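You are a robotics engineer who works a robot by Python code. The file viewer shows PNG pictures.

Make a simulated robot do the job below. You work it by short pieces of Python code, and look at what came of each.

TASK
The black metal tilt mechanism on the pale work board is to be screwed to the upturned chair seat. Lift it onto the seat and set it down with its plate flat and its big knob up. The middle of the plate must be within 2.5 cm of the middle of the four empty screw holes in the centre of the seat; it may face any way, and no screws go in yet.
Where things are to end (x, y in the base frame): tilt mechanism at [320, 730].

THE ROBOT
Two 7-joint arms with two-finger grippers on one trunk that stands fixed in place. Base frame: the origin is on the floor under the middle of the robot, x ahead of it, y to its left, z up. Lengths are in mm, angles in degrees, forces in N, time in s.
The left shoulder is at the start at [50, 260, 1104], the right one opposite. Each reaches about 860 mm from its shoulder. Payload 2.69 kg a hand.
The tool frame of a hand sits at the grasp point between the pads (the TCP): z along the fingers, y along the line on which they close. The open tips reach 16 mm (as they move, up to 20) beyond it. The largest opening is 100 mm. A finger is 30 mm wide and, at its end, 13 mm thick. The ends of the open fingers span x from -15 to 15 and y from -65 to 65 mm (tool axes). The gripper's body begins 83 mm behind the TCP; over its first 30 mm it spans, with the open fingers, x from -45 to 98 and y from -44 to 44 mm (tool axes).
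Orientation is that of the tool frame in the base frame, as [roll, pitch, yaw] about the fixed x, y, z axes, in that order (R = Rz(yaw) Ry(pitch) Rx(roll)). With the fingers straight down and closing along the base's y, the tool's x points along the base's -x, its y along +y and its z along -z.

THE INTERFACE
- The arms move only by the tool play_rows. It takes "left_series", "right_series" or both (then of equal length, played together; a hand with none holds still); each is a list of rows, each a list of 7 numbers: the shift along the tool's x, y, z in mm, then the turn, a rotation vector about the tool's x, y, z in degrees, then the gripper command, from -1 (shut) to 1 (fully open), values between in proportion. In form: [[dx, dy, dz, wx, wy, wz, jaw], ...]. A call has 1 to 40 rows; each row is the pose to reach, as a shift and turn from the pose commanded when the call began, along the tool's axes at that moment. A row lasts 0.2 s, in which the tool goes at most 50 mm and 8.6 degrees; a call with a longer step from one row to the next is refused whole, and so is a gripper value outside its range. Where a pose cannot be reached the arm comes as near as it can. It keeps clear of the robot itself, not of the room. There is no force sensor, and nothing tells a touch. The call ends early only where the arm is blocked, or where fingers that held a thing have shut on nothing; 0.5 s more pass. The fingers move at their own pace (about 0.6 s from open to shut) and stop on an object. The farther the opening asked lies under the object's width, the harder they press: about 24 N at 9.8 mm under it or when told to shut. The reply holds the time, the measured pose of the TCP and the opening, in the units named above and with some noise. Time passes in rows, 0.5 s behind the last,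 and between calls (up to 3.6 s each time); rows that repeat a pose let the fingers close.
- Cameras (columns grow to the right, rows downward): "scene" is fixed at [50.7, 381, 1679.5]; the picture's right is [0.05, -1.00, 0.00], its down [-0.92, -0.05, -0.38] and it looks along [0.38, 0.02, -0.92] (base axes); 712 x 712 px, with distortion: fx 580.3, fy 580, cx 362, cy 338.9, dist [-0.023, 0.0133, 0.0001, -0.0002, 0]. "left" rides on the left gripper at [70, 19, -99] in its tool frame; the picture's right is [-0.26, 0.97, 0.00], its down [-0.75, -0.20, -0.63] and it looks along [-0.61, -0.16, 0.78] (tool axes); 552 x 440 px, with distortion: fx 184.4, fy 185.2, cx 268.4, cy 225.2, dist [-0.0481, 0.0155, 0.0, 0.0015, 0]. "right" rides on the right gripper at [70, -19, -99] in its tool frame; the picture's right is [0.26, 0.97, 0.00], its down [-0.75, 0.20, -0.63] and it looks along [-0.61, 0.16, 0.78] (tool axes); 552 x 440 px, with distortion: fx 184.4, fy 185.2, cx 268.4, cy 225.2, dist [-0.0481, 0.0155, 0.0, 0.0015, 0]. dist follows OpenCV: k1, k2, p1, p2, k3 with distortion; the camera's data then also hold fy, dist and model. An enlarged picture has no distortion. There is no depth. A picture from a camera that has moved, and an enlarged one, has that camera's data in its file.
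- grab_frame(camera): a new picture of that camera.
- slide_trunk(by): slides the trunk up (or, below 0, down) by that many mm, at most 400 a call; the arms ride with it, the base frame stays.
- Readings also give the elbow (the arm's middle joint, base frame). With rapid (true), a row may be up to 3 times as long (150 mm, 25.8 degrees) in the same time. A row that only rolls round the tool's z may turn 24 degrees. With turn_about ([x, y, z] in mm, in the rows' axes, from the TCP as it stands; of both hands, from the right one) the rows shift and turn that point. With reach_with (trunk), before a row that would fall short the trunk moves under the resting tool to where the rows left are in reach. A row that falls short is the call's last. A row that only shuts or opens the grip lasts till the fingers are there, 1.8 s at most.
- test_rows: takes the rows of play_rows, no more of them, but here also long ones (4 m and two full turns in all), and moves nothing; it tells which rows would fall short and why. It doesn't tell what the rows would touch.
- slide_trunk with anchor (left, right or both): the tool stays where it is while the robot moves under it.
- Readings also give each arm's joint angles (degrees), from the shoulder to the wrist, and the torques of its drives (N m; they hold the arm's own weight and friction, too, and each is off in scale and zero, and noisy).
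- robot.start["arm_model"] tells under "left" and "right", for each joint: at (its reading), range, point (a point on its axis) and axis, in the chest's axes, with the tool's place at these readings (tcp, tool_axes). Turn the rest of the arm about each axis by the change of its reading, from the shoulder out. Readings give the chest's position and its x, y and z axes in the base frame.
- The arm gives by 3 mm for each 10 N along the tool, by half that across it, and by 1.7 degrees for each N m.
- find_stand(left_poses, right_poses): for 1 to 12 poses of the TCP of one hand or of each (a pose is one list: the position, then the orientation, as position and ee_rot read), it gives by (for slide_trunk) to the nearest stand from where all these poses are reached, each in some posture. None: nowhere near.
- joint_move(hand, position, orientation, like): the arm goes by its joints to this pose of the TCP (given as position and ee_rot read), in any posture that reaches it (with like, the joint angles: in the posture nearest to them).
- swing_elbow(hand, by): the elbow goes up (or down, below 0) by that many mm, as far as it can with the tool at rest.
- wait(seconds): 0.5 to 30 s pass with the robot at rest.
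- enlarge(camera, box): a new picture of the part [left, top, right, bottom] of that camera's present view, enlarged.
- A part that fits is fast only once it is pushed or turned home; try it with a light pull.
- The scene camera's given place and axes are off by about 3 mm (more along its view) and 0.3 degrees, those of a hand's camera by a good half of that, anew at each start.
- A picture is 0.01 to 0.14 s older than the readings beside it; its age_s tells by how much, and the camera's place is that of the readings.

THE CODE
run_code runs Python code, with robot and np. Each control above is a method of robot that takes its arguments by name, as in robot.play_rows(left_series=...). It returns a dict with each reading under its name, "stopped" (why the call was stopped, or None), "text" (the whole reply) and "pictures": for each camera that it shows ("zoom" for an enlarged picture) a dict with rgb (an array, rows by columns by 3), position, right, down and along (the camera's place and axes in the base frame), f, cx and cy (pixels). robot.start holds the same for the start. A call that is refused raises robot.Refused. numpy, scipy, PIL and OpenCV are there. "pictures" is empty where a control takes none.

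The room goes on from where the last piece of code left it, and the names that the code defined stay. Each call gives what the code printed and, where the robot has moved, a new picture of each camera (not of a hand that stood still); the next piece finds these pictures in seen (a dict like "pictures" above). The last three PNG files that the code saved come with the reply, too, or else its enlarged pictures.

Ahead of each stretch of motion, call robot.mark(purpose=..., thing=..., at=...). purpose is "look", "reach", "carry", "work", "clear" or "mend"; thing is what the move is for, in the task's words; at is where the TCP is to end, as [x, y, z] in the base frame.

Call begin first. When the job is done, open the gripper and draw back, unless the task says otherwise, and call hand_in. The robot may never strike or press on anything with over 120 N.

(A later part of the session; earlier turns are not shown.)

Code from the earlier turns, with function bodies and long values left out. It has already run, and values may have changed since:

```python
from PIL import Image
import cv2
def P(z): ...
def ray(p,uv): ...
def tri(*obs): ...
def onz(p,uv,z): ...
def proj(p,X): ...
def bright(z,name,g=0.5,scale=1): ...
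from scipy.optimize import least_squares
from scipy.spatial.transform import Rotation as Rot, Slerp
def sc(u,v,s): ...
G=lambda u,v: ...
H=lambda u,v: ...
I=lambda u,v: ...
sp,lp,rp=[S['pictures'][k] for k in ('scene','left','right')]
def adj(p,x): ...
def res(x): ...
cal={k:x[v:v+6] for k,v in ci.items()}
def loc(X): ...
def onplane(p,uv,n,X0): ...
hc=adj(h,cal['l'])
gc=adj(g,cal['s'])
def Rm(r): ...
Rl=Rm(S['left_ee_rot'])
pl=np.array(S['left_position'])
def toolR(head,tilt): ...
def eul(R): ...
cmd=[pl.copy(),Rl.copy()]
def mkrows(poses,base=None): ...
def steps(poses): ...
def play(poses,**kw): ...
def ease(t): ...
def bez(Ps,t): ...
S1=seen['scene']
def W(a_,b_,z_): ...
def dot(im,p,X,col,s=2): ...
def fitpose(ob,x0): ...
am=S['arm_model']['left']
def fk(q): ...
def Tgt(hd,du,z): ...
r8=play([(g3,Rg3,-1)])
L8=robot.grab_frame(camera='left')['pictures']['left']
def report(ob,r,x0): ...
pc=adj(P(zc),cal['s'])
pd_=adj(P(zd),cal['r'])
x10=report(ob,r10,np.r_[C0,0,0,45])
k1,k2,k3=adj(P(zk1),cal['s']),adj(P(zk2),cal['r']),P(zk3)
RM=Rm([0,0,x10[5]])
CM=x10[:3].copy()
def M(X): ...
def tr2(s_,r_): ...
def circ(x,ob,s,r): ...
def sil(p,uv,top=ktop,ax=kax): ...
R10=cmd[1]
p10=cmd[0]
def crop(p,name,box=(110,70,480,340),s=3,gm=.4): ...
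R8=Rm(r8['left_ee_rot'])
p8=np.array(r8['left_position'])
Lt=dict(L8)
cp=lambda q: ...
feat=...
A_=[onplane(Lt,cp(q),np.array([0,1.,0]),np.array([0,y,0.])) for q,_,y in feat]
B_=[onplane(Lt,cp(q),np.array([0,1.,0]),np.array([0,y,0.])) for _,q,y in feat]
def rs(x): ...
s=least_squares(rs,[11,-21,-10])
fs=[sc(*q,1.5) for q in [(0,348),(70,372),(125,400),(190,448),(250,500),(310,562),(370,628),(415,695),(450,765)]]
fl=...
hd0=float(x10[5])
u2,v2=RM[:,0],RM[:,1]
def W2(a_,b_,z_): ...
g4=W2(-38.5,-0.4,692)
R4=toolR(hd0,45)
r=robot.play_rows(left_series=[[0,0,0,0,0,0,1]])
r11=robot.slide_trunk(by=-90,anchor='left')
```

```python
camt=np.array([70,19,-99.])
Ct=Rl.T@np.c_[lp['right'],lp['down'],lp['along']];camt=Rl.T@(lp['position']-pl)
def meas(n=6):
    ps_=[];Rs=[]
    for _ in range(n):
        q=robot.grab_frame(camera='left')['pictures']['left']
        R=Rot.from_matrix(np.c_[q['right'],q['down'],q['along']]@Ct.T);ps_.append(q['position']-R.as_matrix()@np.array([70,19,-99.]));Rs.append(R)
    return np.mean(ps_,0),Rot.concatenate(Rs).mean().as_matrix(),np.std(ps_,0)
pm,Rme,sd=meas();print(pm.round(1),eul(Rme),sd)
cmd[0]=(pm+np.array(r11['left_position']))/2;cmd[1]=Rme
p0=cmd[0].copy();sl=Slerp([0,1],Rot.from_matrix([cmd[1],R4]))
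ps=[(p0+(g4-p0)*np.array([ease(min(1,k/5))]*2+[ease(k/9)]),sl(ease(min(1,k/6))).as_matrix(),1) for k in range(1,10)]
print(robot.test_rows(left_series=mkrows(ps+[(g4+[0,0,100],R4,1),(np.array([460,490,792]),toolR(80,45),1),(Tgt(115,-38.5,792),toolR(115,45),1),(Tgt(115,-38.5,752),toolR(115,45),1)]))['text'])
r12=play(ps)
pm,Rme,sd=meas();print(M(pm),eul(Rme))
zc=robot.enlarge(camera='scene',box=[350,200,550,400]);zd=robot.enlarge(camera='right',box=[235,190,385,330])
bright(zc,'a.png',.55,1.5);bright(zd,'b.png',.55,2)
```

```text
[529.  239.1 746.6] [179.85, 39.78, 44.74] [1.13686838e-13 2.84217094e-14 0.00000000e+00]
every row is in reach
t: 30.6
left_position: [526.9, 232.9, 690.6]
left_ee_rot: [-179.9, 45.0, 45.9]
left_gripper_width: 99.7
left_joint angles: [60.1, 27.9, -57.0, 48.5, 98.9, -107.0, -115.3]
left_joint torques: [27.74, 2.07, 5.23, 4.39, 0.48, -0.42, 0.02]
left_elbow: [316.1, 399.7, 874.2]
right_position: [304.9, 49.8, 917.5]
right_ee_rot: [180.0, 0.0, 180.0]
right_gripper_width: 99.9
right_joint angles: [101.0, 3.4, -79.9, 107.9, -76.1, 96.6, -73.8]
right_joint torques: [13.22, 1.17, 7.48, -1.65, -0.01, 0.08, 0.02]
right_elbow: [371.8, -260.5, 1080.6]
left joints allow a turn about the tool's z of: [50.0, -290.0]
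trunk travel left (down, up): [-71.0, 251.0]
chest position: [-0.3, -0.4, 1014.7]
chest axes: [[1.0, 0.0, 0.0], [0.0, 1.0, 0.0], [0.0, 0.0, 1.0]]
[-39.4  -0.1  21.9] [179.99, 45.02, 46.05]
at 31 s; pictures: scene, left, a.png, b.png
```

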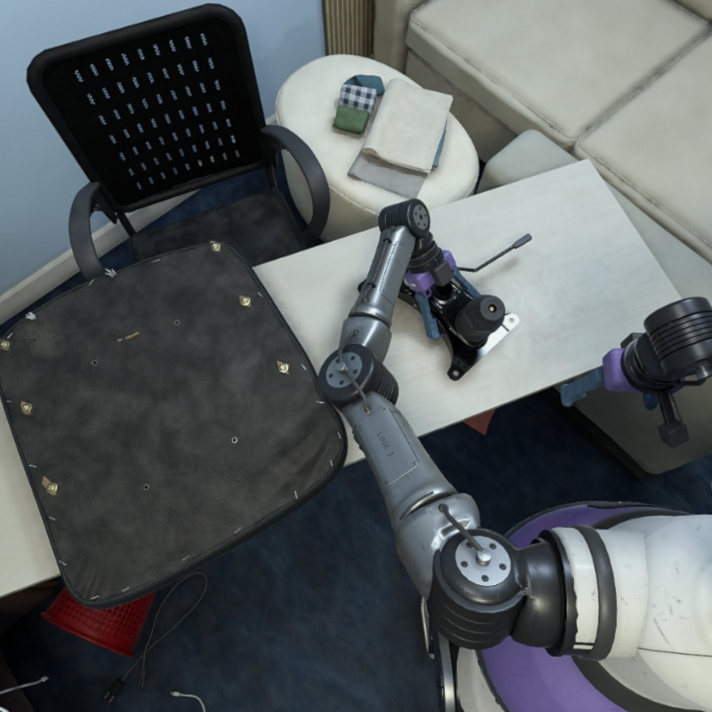

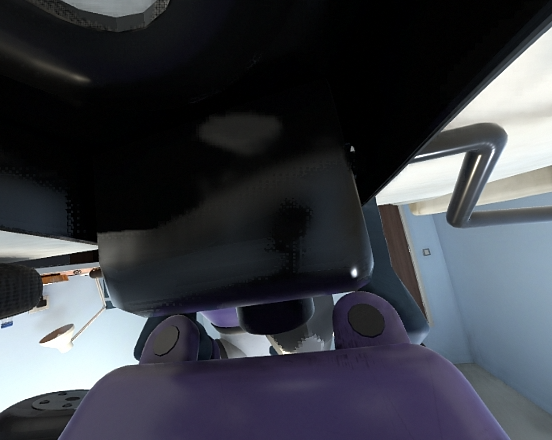

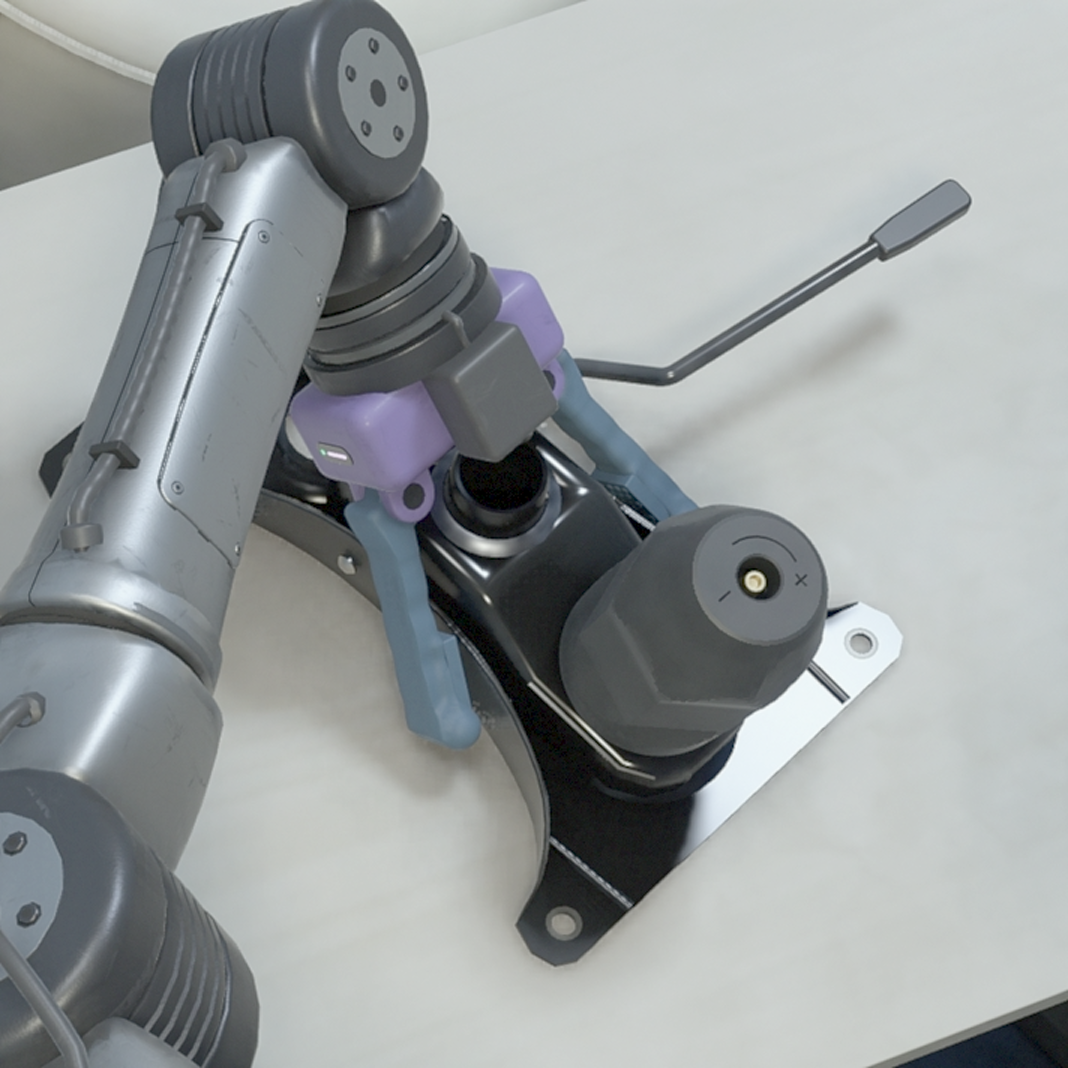

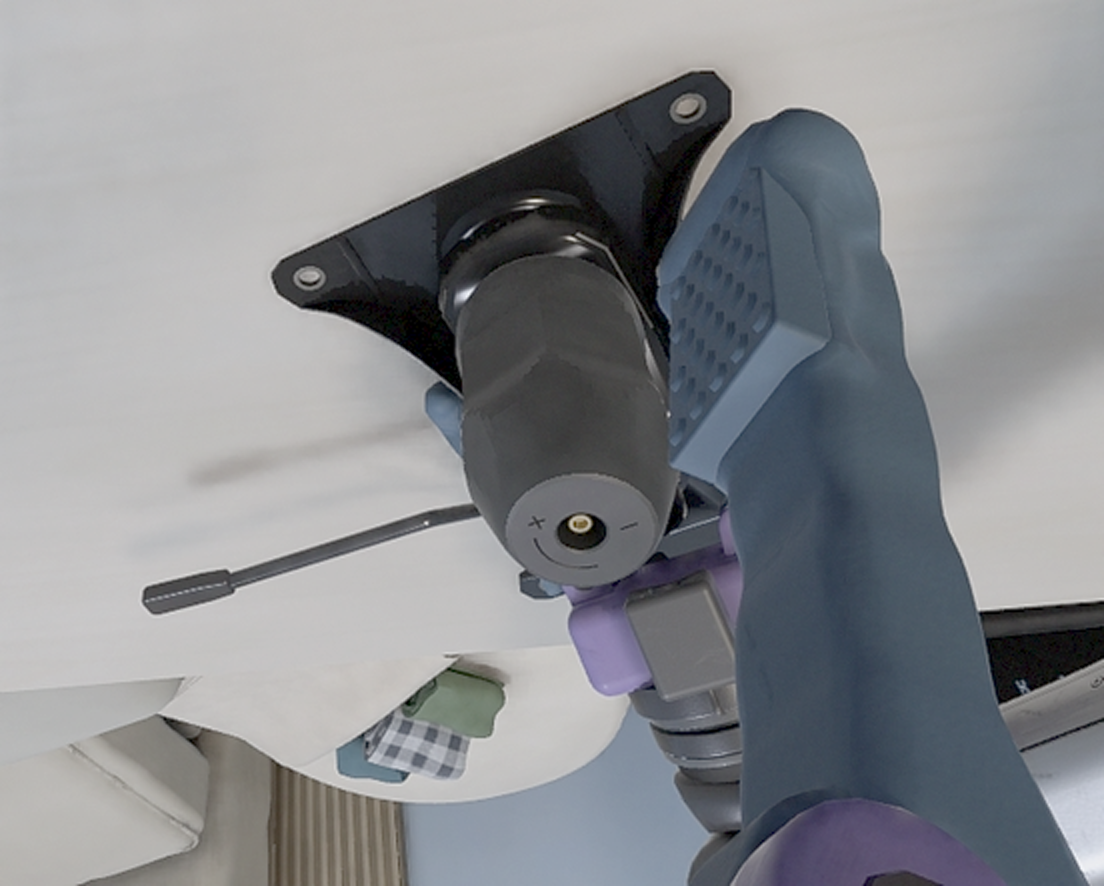

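```python
r13=play([(g4,R4,-1)])
L13=robot.grab_frame(camera='left')['pictures']['left']
zc=robot.enlarge(camera='scene',box=[400,260,510,370]);bright(zc,'a.png',.5,1.5)
```

```text
t: 31.6
left_position: [526.7, 233.2, 692.4]
left_ee_rot: [180.0, 45.0, 45.8]
left_gripper_width: 94.5
left_joint angles: [60.2, 27.8, -56.9, 48.5, 98.9, -106.9, -115.3]
left_joint torques: [25.76, 3.47, 5.0, 4.51, 0.46, -1.41, -0.01]
left_elbow: [313.9, 398.2, 876.1]
right_position: [304.5, 49.9, 917.1]
right_ee_rot: [180.0, 0.0, 180.0]
right_gripper_width: 99.9
right_joint angles: [101.0, 3.4, -79.9, 107.8, -76.1, 96.6, -73.8]
right_joint torques: [12.95, 0.79, 6.91, -1.4, -0.04, 0.06, -0.02]
right_elbow: [371.8, -260.5, 1080.6]
left joints allow a turn about the tool's z of: [50.0, -290.0]
trunk travel left (down, up): [-71.0, 251.0]
chest position: [0.0, -0.5, 1014.7]
chest axes: [[1.0, 0.0, -0.0004], [0.0, 1.0, 0.0001], [0.0004, -0.0001, 1.0]]
at 32 s; pictures: scene, left, a.png
```

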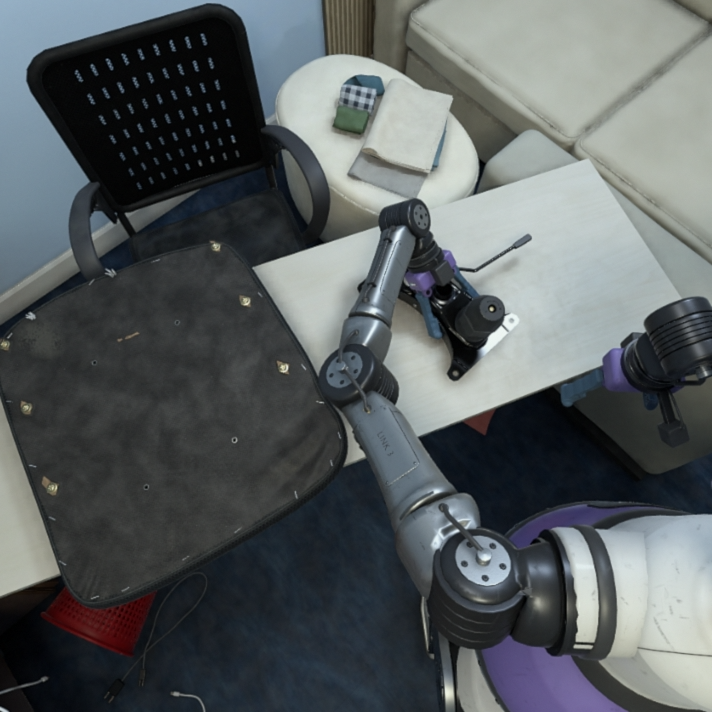

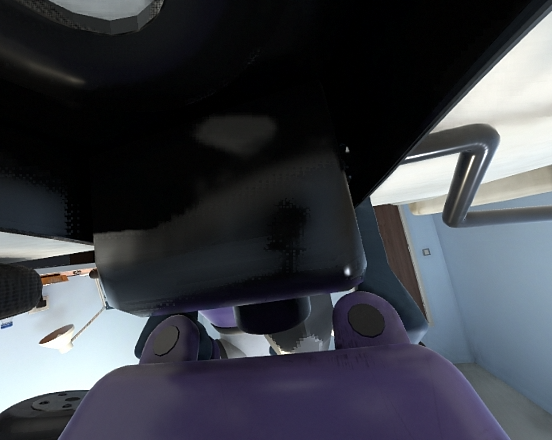

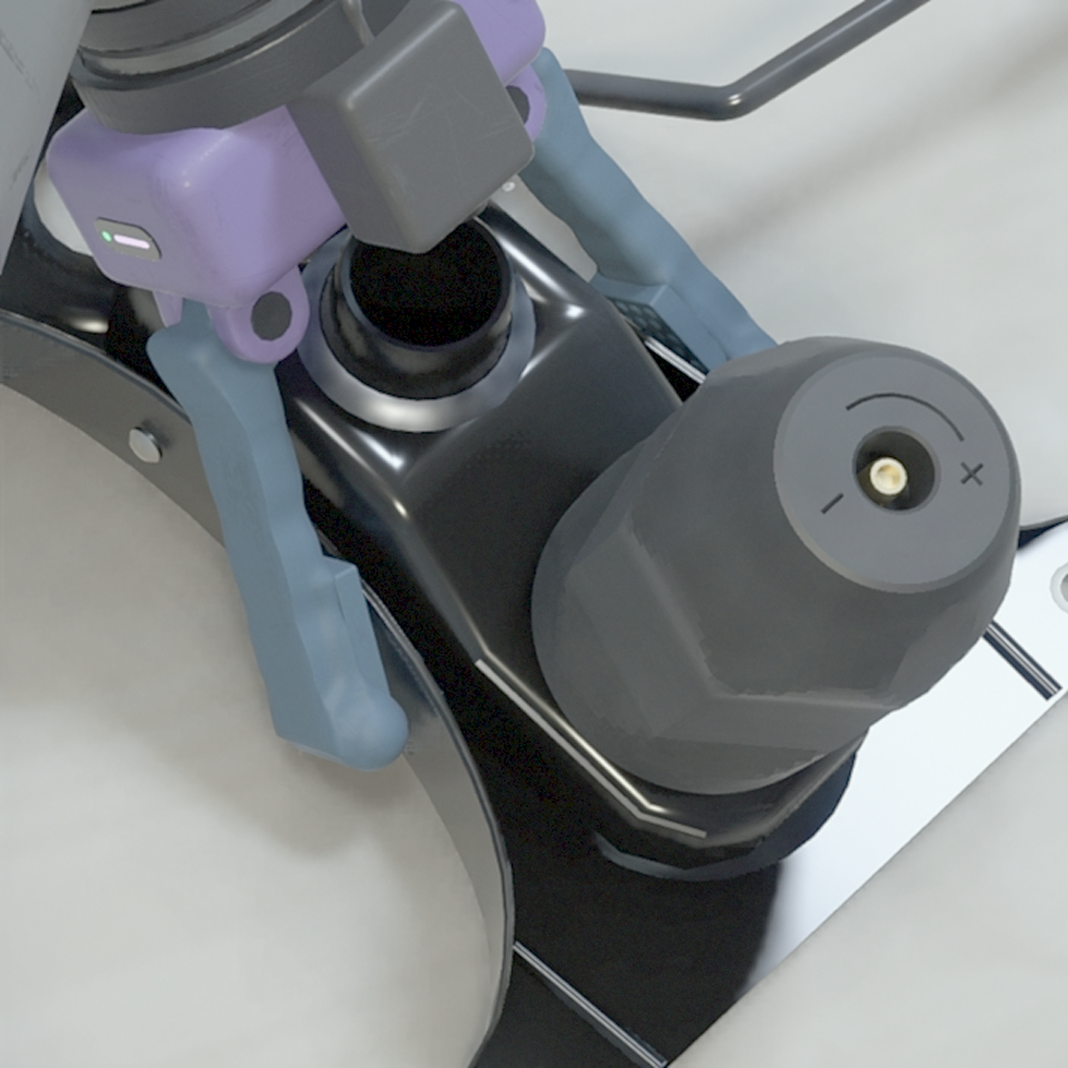

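```python
robot.mark(purpose='carry',thing='tilt mechanism',at=Tgt(115,-39,758).round(0).tolist())
r14=play([(g4+np.array([0,0,14])*ease(k/6),R4,-1) for k in range(1,7)])
zc=robot.enlarge(camera='scene',box=[350,200,550,400]);zd=robot.enlarge(camera='right',box=[235,190,385,330])
bright(zc,'a.png',.55,1.5);bright(zd,'b.png',.55,2)
L14=robot.grab_frame(camera='left')['pictures']['left']
Image.fromarray(((np.hstack([L13['rgb'],L14['rgb']])/255)**.55*255).astype(np.uint8)).save('c.png')
```

```text
t: 33.2
left_position: [528.1, 234.2, 702.8]
left_ee_rot: [-179.8, 45.5, 46.2]
left_gripper_width: 94.5
left_joint angles: [60.7, 28.1, -56.3, 49.5, 99.4, -108.1, -113.8]
left_joint torques: [38.37, 1.76, 9.44, 7.43, 1.95, -1.23, -0.09]
left_elbow: [318.1, 403.7, 875.6]
right_position: [305.4, 50.3, 917.0]
right_ee_rot: [180.0, -0.1, 180.0]
right_gripper_width: 99.9
right_joint angles: [101.1, 3.4, -79.9, 107.8, -76.1, 96.7, -73.8]
right_joint torques: [12.54, 1.42, 6.88, -1.52, -0.12, 0.05, -0.01]
right_elbow: [374.7, -259.7, 1078.6]
left joints allow a turn about the tool's z of: [50.0, -290.0]
trunk travel left (down, up): [-71.0, 251.0]
chest position: [0.2, 0.2, 1013.2]
chest axes: [[1.0, 0.0, -0.0013], [0.0, 1.0, -0.0006], [0.0013, 0.0006, 1.0]]
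at 33 s; pictures: scene, left, a.png, b.png, c.png
```

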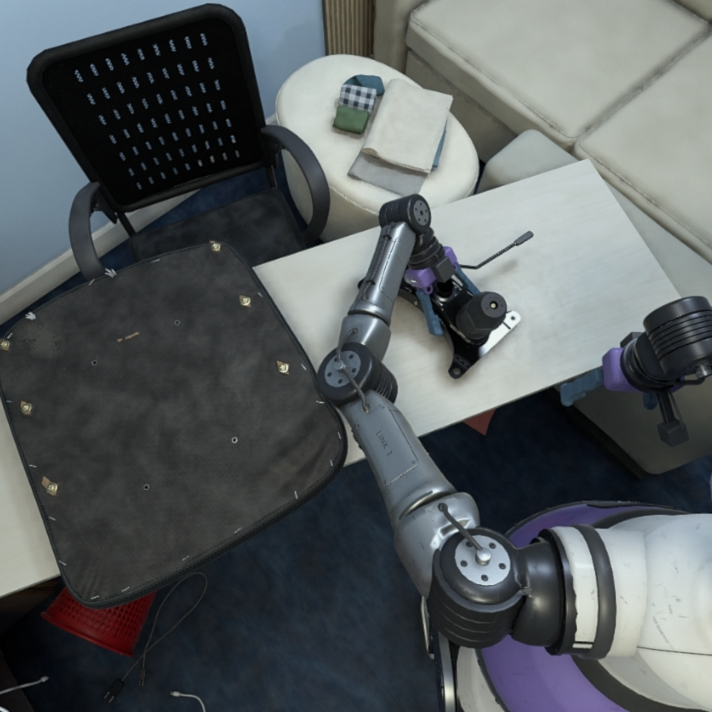

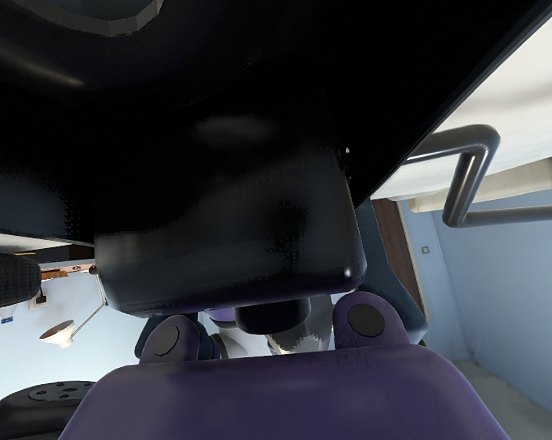

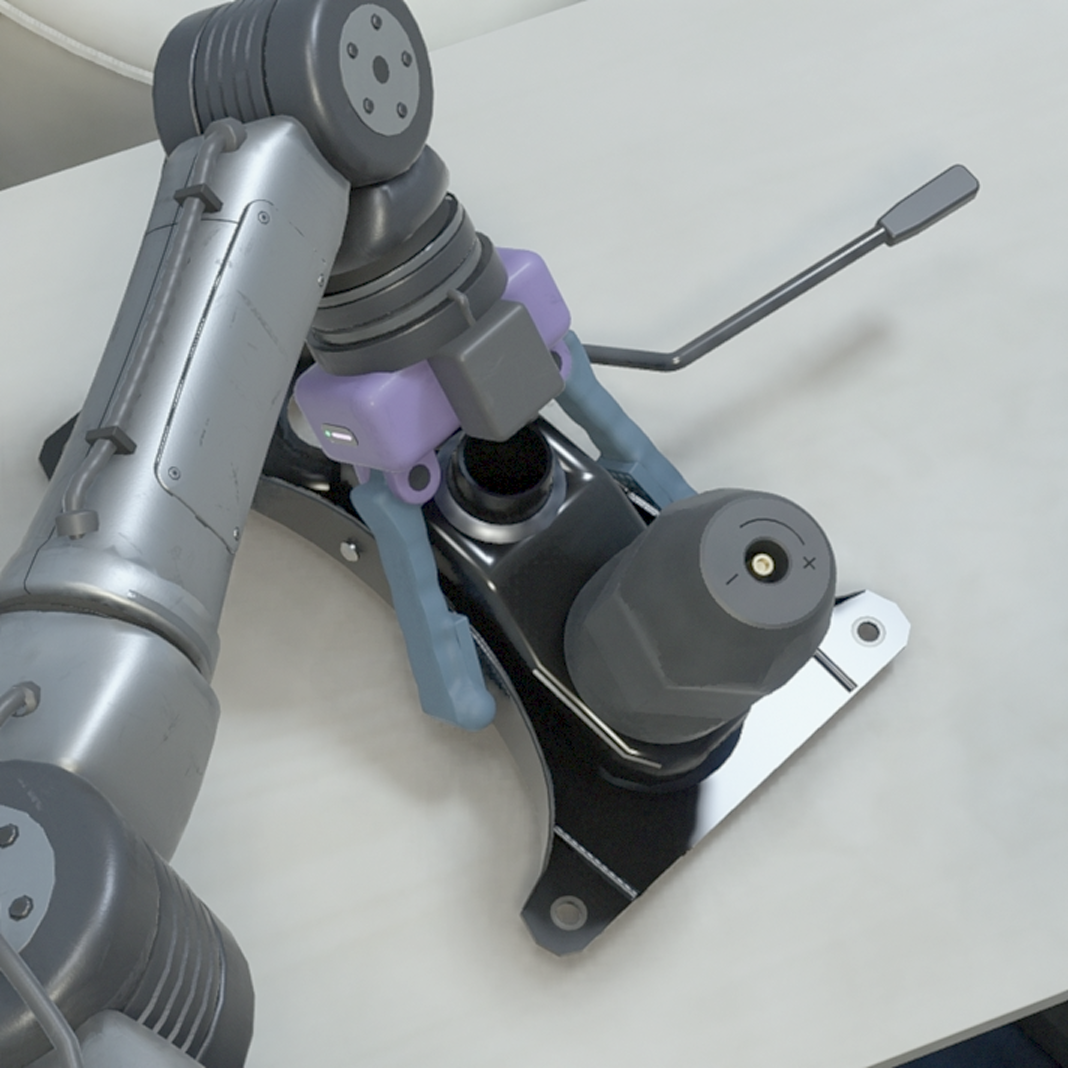

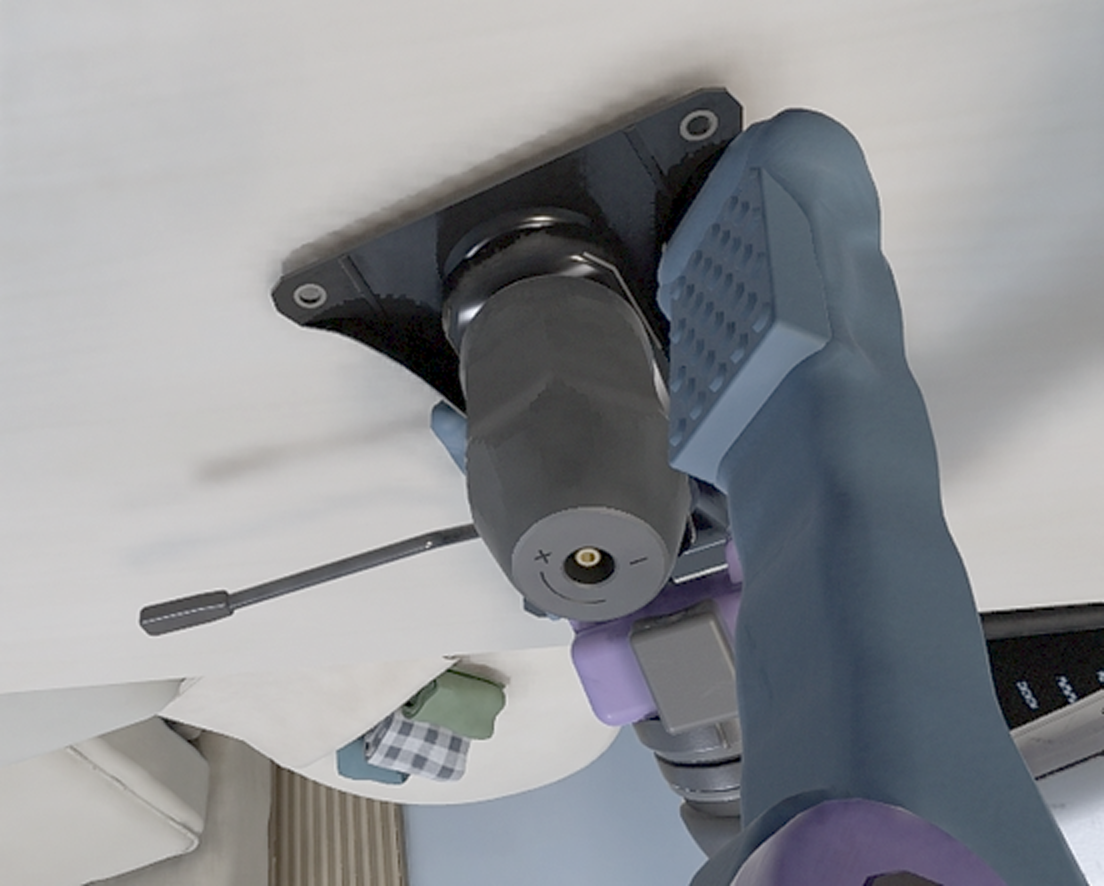

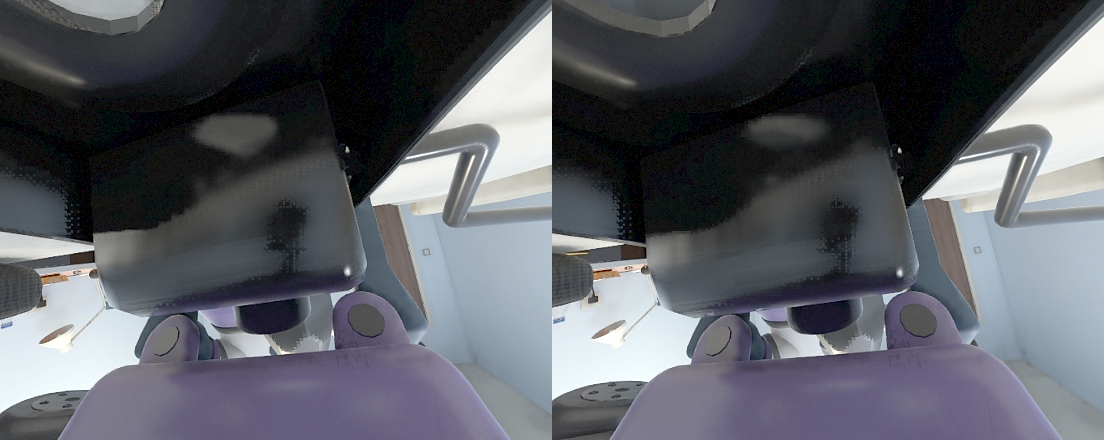

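```python
Sc=adj(S1,cal['s'])
seat=np.array([onz(Sc,q,738)[:2] for q in [(225,240),(252,268),(277,305),(300,345),(314,370),(324,395),(341,422),(347,445),(341,470),(310,497),(250,537),(170,585),(100,608),(70,595),(45,525),(5,410),(0,335),(35,305),(110,268)]],np.float32)
print(seat[:10].round(0).tolist())
print('board',[onz(Sc,q,672)[:2].tolist() for q in [(255,266),(589,159),(582,373),(416,436),(57,577),(0,595)]])
def mj(t): t=min(1,max(0,t));return t**3*(10-15*t+6*t*t)
pA=cmd[0].copy();hdT=122.4;pB=Tgt(hdT,-39,783)
def carry(N=40):
    out=[]
    for k in range(1,N+1):
        s_=mj(k/N);p=bez([pA,[525,500,0],pB],s_);p[2]=pA[2]+(pB[2]-pA[2])*ease(min(1,k/17))
        out.append((p,toolR(hd0+(hdT-hd0)*ease(min(1,k/36)),45),-1))
    return out
ps=carry();print(steps(ps))
def fkfull(q):
    pts_=[np.array(p,float) for p in am['point']];ax=[np.array(p,float) for p in am['axis']];t=np.array(am['tcp'],float);R=np.array(am['tool_axes']).T
    for k in range(7):
        Rk=Rot.from_rotvec(ax[k]*np.radians(q[k]-am['at'][k])).as_matrix()
        for m in range(k+1,7): pts_[m]=pts_[k]+Rk@(pts_[m]-pts_[k]);ax[m]=Rk@ax[m]
        t=pts_[k]+Rk@(t-pts_[k]);R=Rk@R
    return pts_,ax,t,R
q=np.array(r14['left_joint angles']);ch=np.array([0,0,1014.])
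for k,(p,R,j) in enumerate(ps):
    for _ in range(6):
        pp,ax,t,Rq=fkfull(q);J=np.array([np.r_[np.cross(ax[m],t-pp[m])/300,ax[m]] for m in range(7)]).T
        q=q+np.degrees(np.linalg.pinv(J)@np.r_[(p-ch-t)/300,Rot.from_matrix(R@Rq.T).as_rotvec()])
    uu=np.r_[R[:2,0],0];uu/=np.linalg.norm(uu);vv=np.cross([0,0,1],uu);cc=p+39*uu
    dist=max(cv2.pointPolygonTest(seat,tuple(map(float,(cc+a_*uu+b_*vv)[:2])),True) for a_ in(-135,-60,0,60,135) for b_ in(-90,90))
    if k%2: print(k+1,cc[:2].round(0),'plate z',round(p[2]-22),'gap to seat',round(-dist),q.round(0),'elbow z',round(pp[3][2]+1014))
print(robot.test_rows(left_series=mkrows(ps))['text'])
```

```text
[[636.0, 674.0], [578.0, 614.0], [504.0, 560.0], [428.0, 511.0], [383.0, 482.0], [339.0, 461.0], [294.0, 430.0], [255.0, 417.0], [214.0, 424.0], [169.0, 471.0]]
board [[619.1, 625.4], [923.0, -68.0], [425.5, -5.3], [292.0, 299.1], [28.9, 876.0], [-2.8, 961.1]]
(np.float64(23.653938197228772), np.float64(3.1749183357513995))
2 [554. 263.] plate z 687 gap to seat 157 [  61.   29.  -56.   51.  100. -108. -113.] elbow z 878
4 [553. 268.] plate z 695 gap to seat 148 [  60.   31.  -55.   53.  100. -107. -110.] elbow z 879
6 [551. 279.] plate z 706 gap to seat 133 [  60.   33.  -54.   56.  102. -107. -107.] elbow z 881
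8 [549. 297.] plate z 719 gap to seat 110 [  59.   36.  -52.   59.  103. -106. -103.] elbow z 884
10 [544. 322.] plate z 733 gap to seat 79 [  59.   40.  -50.   61.  105. -105. -100.] elbow z 889
12 [538. 355.] plate z 745 gap to seat 41 [  57.   45.  -48.   64.  107. -104.  -97.] elbow z 894
14 [528. 393.] plate z 755 gap to seat -1 [  56.   50.  -46.   65.  109. -103.  -95.] elbow z 901
16 [515. 435.] plate z 760 gap to seat -48 [  53.   56.  -43.   66.  111. -101.  -95.] elbow z 908
18 [498. 479.] plate z 761 gap to seat -96 [ 50.  61. -41.  65. 113. -99. -95.] elbow z 916
20 [478. 523.] plate z 761 gap to seat -145 [ 46.  67. -39.  65. 116. -97. -95.] elbow z 926
22 [454. 565.] plate z 761 gap to seat -193 [ 42.  72. -38.  63. 120. -95. -97.] elbow z 940
24 [429. 605.] plate z 761 gap to seat -237 [ 36.  77. -37.  62. 125. -92. -99.] elbow z 955
26 [402. 640.] plate z 761 gap to seat -211 [  31.   82.  -36.   60.  131.  -90. -101.] elbow z 973
28 [377. 670.] plate z 761 gap to seat -212 [  25.   87.  -37.   58.  138.  -87. -104.] elbow z 992
30 [355. 694.] plate z 761 gap to seat -202 [  21.   90.  -40.   55.  145.  -86. -107.] elbow z 1008
32 [338. 711.] plate z 761 gap to seat -194 [  19.   92.  -43.   54.  151.  -85. -110.] elbow z 1019
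34 [325. 723.] plate z 761 gap to seat -193 [  18.   94.  -45.   52.  155.  -85. -112.] elbow z 1025
36 [318. 731.] plate z 761 gap to seat -194 [  17.   94.  -46.   51.  156.  -85. -113.] elbow z 1026
38 [315. 734.] plate z 761 gap to seat -196 [  17.   94.  -46.   50.  156.  -86. -113.] elbow z 1026
40 [315. 734.] plate z 761 gap to seat -196 [  17.   94.  -46.   50.  156.  -86. -113.] elbow z 1026
every row is in reach
at 33 s; pictures: scene
```

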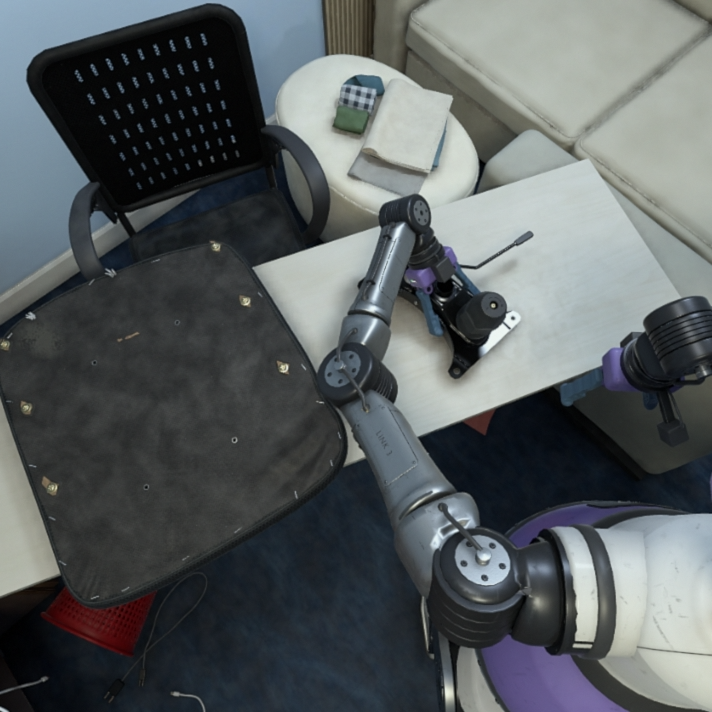

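```python
hdT=110;pB=Tgt(hdT,-39,786)
ps=[]
for k in range(1,41):
    s_=mj(k/40);p=bez([pA,[525,500,0],pB],s_)
    p[2]=pA[2]+(786-pA[2])*ease(min(1,k/16))-12*ease(max(0,(k-30)/10))
    ps.append((p,toolR(hd0+(hdT-hd0)*ease(min(1,k/36)),45),-1))
tr=robot.test_rows(left_series=mkrows(ps+[(Tgt(hdT,-39,752),toolR(hdT,45),-1)])[1:])['text'];print(tr)
if 'every row is in reach' in tr:
    robot.mark(purpose='carry',thing='tilt mechanism',at=Tgt(hdT,-39,758).round(0).tolist())
    r15=play(ps)
    zc=robot.enlarge(camera='scene',box=[40,270,300,530]);bright(zc,'a.png',.55,1.5)
    L15=robot.grab_frame(camera='left')['pictures']['left']
    Image.fromarray(((np.hstack([L14['rgb'],L15['rgb']])/255)**.55*255).astype(np.uint8)).save('c.png')
```

```text
every row is in reach
t: 42.1
left_position: [328.7, 698.4, 771.6]
left_ee_rot: [-179.5, 44.9, 110.2]
left_gripper_width: 94.5
left_joint angles: [26.9, 84.4, -39.0, 39.6, 135.3, -100.9, -118.2]
left_joint torques: [15.18, 22.55, 9.72, -0.56, 1.94, -1.48, -0.05]
left_elbow: [84.5, 587.2, 982.6]
right_position: [305.2, 50.6, 916.1]
right_ee_rot: [-179.9, 0.0, 180.0]
right_gripper_width: 99.9
right_joint angles: [101.1, 3.4, -79.9, 107.8, -76.1, 96.7, -73.9]
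right_joint torques: [13.12, 0.26, 7.16, -1.63, -0.07, 0.01, 0.02]
right_elbow: [371.6, -258.4, 1078.6]
left joints allow a turn about the tool's z of: [50.0, -290.0]
trunk travel left (down, up): [-71.0, 251.0]
chest position: [0.5, 1.9, 1012.8]
chest axes: [[1.0, 0.0, -0.0008], [0.0, 1.0, -0.0018], [0.0008, 0.0018, 1.0]]
at 42 s; pictures: scene, left, a.png, c.png
```

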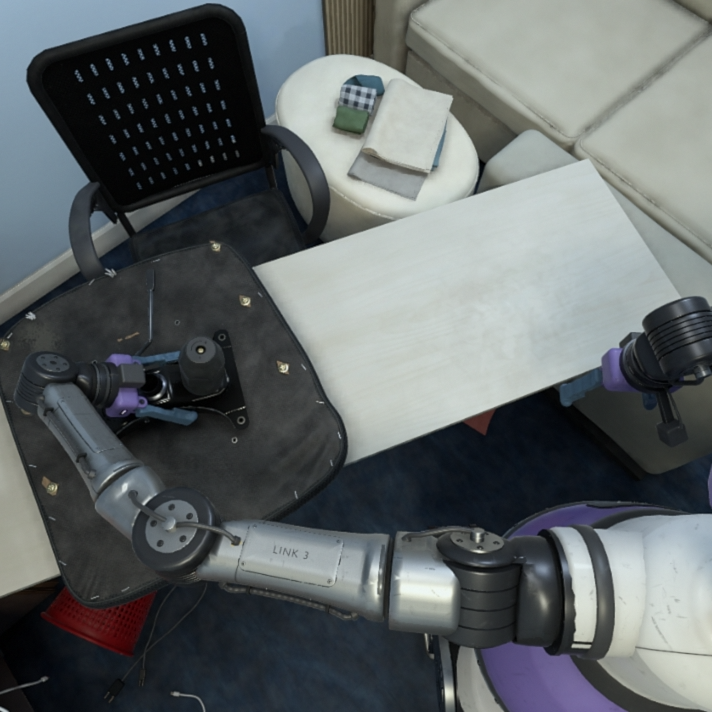

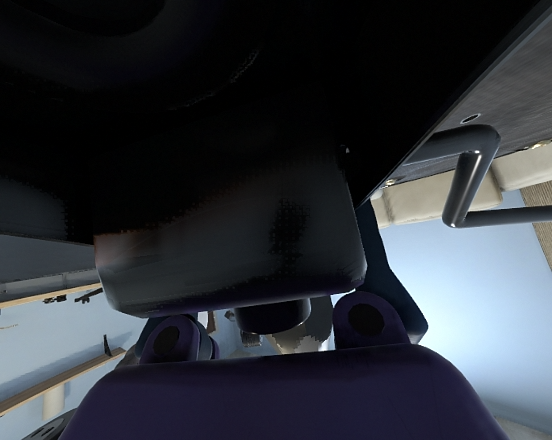

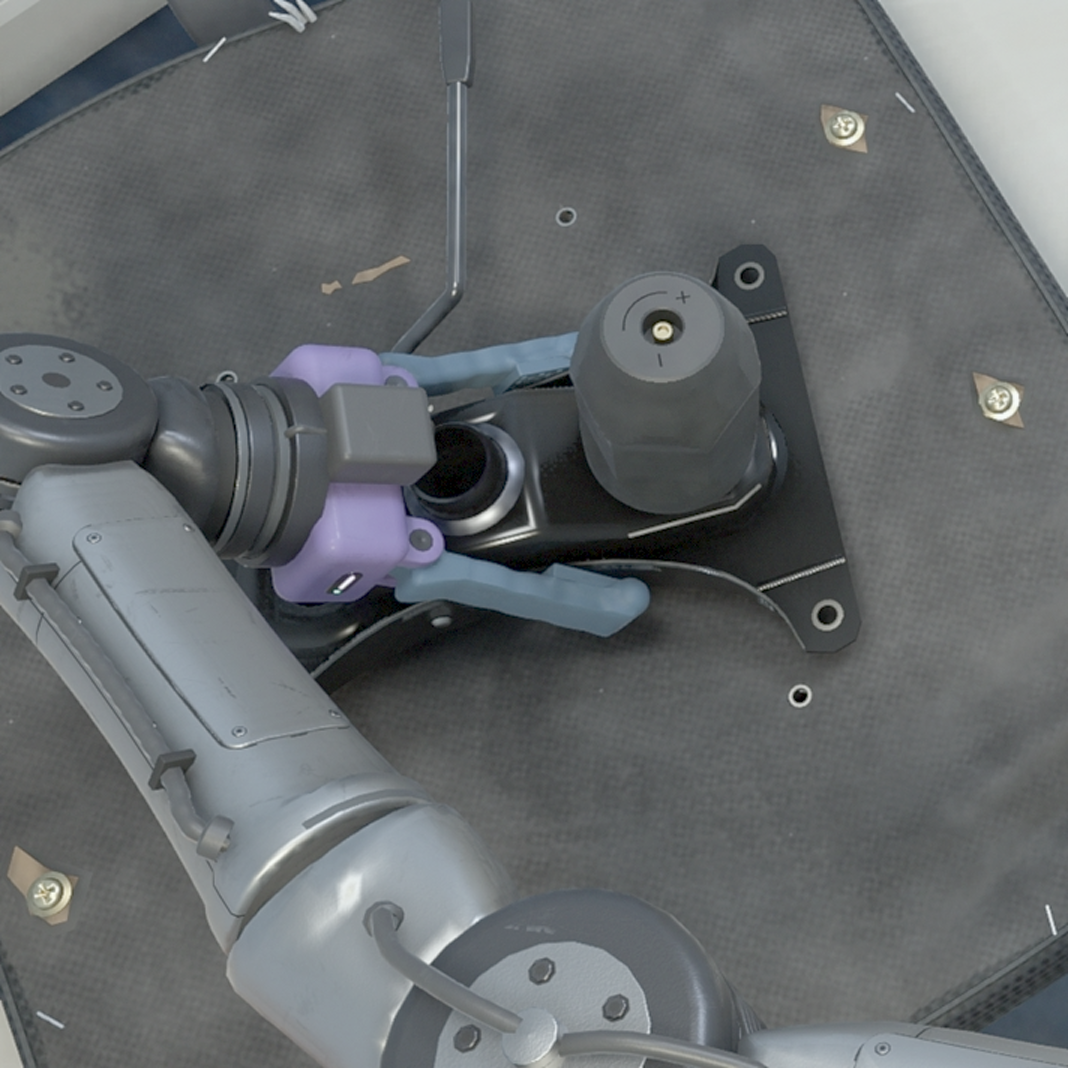

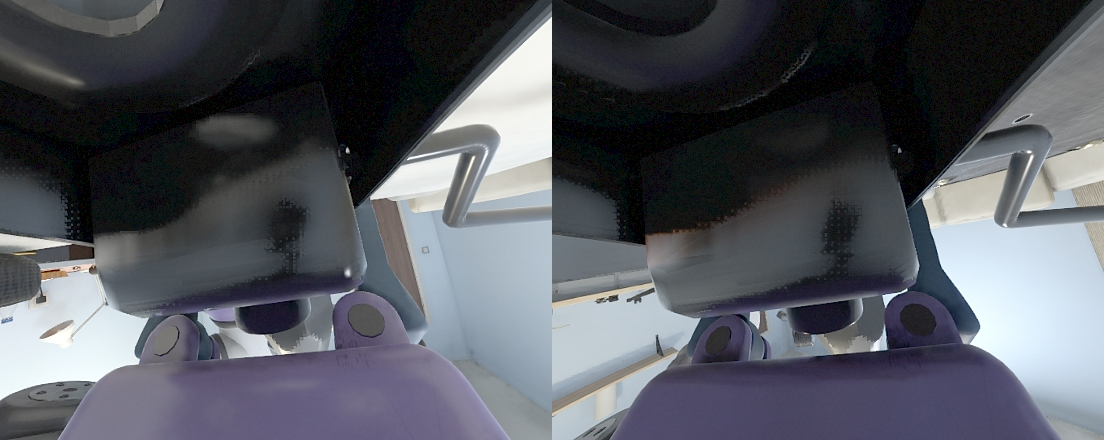

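```python
pc=adj(P(zc),cal['s'])
n_,r_=onz(pc,sc(827,615,1.5),755),onz(pc,sc(749,275,1.5),755)
vv=(n_-r_)/np.linalg.norm(n_-r_);uu=np.cross(vv,[0,0,1]);print((n_+r_)/2+122*uu,np.linalg.norm(n_-r_),onz(pc,sc(566,216,1.5),738.5),onz(pc,sc(799,695,1.5),738.5))
p0=cmd[0].copy();pe_=Tgt(hdT,-39,757.5);RT=toolR(hdT,45)
r16=play([(p0+(pe_-p0)*ease(k/7),RT,-1) for k in range(1,8)])
```

```text
[314.71422698 733.72546558 755.        ] 155.0061289110853 [459.7 734.4 738.5] [254.2 603.3 738.5]
t: 43.7
left_position: [329.5, 698.9, 757.6]
left_ee_rot: [179.9, 45.2, 109.7]
left_gripper_width: 94.5
left_joint angles: [26.2, 82.9, -39.0, 38.1, 135.0, -100.2, -119.9]
left_joint torques: [13.26, 21.04, 8.29, -1.6, 1.24, -1.2, 0.08]
left_elbow: [89.9, 587.2, 971.7]
right_position: [305.1, 50.2, 916.2]
right_ee_rot: [-179.9, 0.0, 180.0]
right_gripper_width: 99.9
right_joint angles: [101.1, 3.4, -79.9, 107.8, -76.1, 96.7, -73.9]
right_joint torques: [12.87, 0.67, 7.37, -1.26, -0.01, 0.08, -0.03]
right_elbow: [371.6, -258.4, 1078.6]
left joints allow a turn about the tool's z of: [50.0, -290.0]
trunk travel left (down, up): [-71.0, 251.0]
chest position: [0.4, 1.5, 1012.9]
chest axes: [[1.0, 0.0, -0.0007], [0.0, 1.0, -0.0012], [0.0007, 0.0012, 1.0]]
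at 44 s; pictures: scene, left
```

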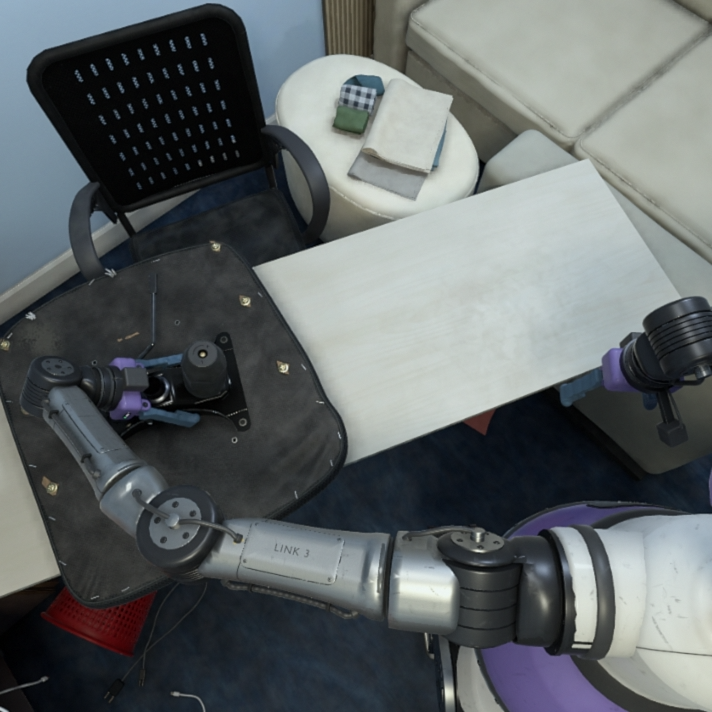

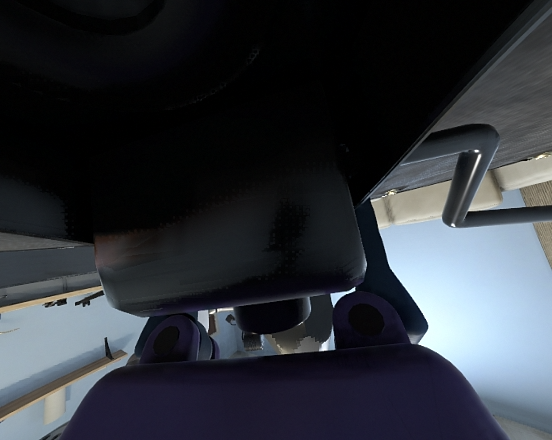

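```python
pe2=pe_-[0,0,2.5];pend=Tgt(hdT,-5,950)
rel=[(pe_-[0,0,1.5],RT,-1),(pe2,RT,-1),(pe2,RT,1)]
up=[]
for k in range(1,17):
    t=ease(k/16)
    up.append((bez([pe2,Tgt(hdT,-33,850),pend],t),toolR(hdT,45-30*t),1))
tr=robot.test_rows(left_series=mkrows(rel+up))['text'];print(tr)
if 'every row is in reach' in tr:
    r17=play(rel[:2])
    robot.mark(purpose='clear',thing='tilt mechanism',at=pend.round(0).tolist())
    r18=play(rel[2:]+up)
    zc=robot.enlarge(camera='scene',box=[40,270,300,530]);bright(zc,'a.png',.55,1.5)
    zl=robot.enlarge(camera='left',box=[130,0,420,240]);bright(zl,'b.png',.55,2)
```

```text
every row is in reach
t: 44.2
left_position: [329.4, 699.0, 757.5]
left_ee_rot: [179.9, 44.9, 109.7]
left_gripper_width: 94.5
left_joint angles: [26.3, 82.8, -39.0, 38.1, 134.8, -100.1, -119.9]
left_joint torques: [10.11, 19.12, 6.2, -0.37, 1.09, -0.94, 0.14]
left_elbow: [89.9, 587.2, 971.7]
right_position: [304.5, 50.4, 917.5]
right_ee_rot: [180.0, 0.0, 180.0]
right_gripper_width: 99.9
right_joint angles: [101.1, 3.4, -79.9, 107.8, -76.1, 96.7, -73.8]
right_joint torques: [12.98, 0.97, 6.86, -1.7, -0.05, 0.01, -0.01]
right_elbow: [371.6, -258.4, 1078.6]
left joints allow a turn about the tool's z of: [50.0, -290.0]
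trunk travel left (down, up): [-71.0, 251.0]
chest position: [0.2, 1.0, 1012.3]
chest axes: [[1.0, 0.0, -0.0004], [0.0, 1.0, -0.0008], [0.0004, 0.0008, 1.0]]
t: 49.2
left_position: [317.5, 729.3, 947.1]
left_ee_rot: [-179.7, 15.3, 109.9]
left_gripper_width: 100.3
left_joint angles: [12.2, 102.5, -8.0, 56.2, 112.9, -104.4, -102.1]
left_joint torques: [8.26, 17.17, 6.75, -1.38, 0.23, -0.11, 0.0]
left_elbow: [55.1, 582.9, 1084.1]
right_position: [304.3, 50.1, 917.7]
right_ee_rot: [180.0, 0.0, 180.0]
right_gripper_width: 99.9
right_joint angles: [101.1, 3.4, -79.8, 107.8, -76.0, 96.7, -73.9]
right_joint torques: [13.54, 1.02, 7.15, -1.6, 0.04, 0.08, 0.02]
right_elbow: [371.6, -258.4, 1078.6]
left joints allow a turn about the tool's z of: [70.0, -290.0]
trunk travel left (down, up): [-71.0, 251.0]
chest position: [0.0, 0.6, 1012.0]
chest axes: [[1.0, 0.0, -0.0001], [0.0, 1.0, -0.0001], [0.0001, 0.0001, 1.0]]
at 49 s; pictures: scene, left, a.png, b.png
```

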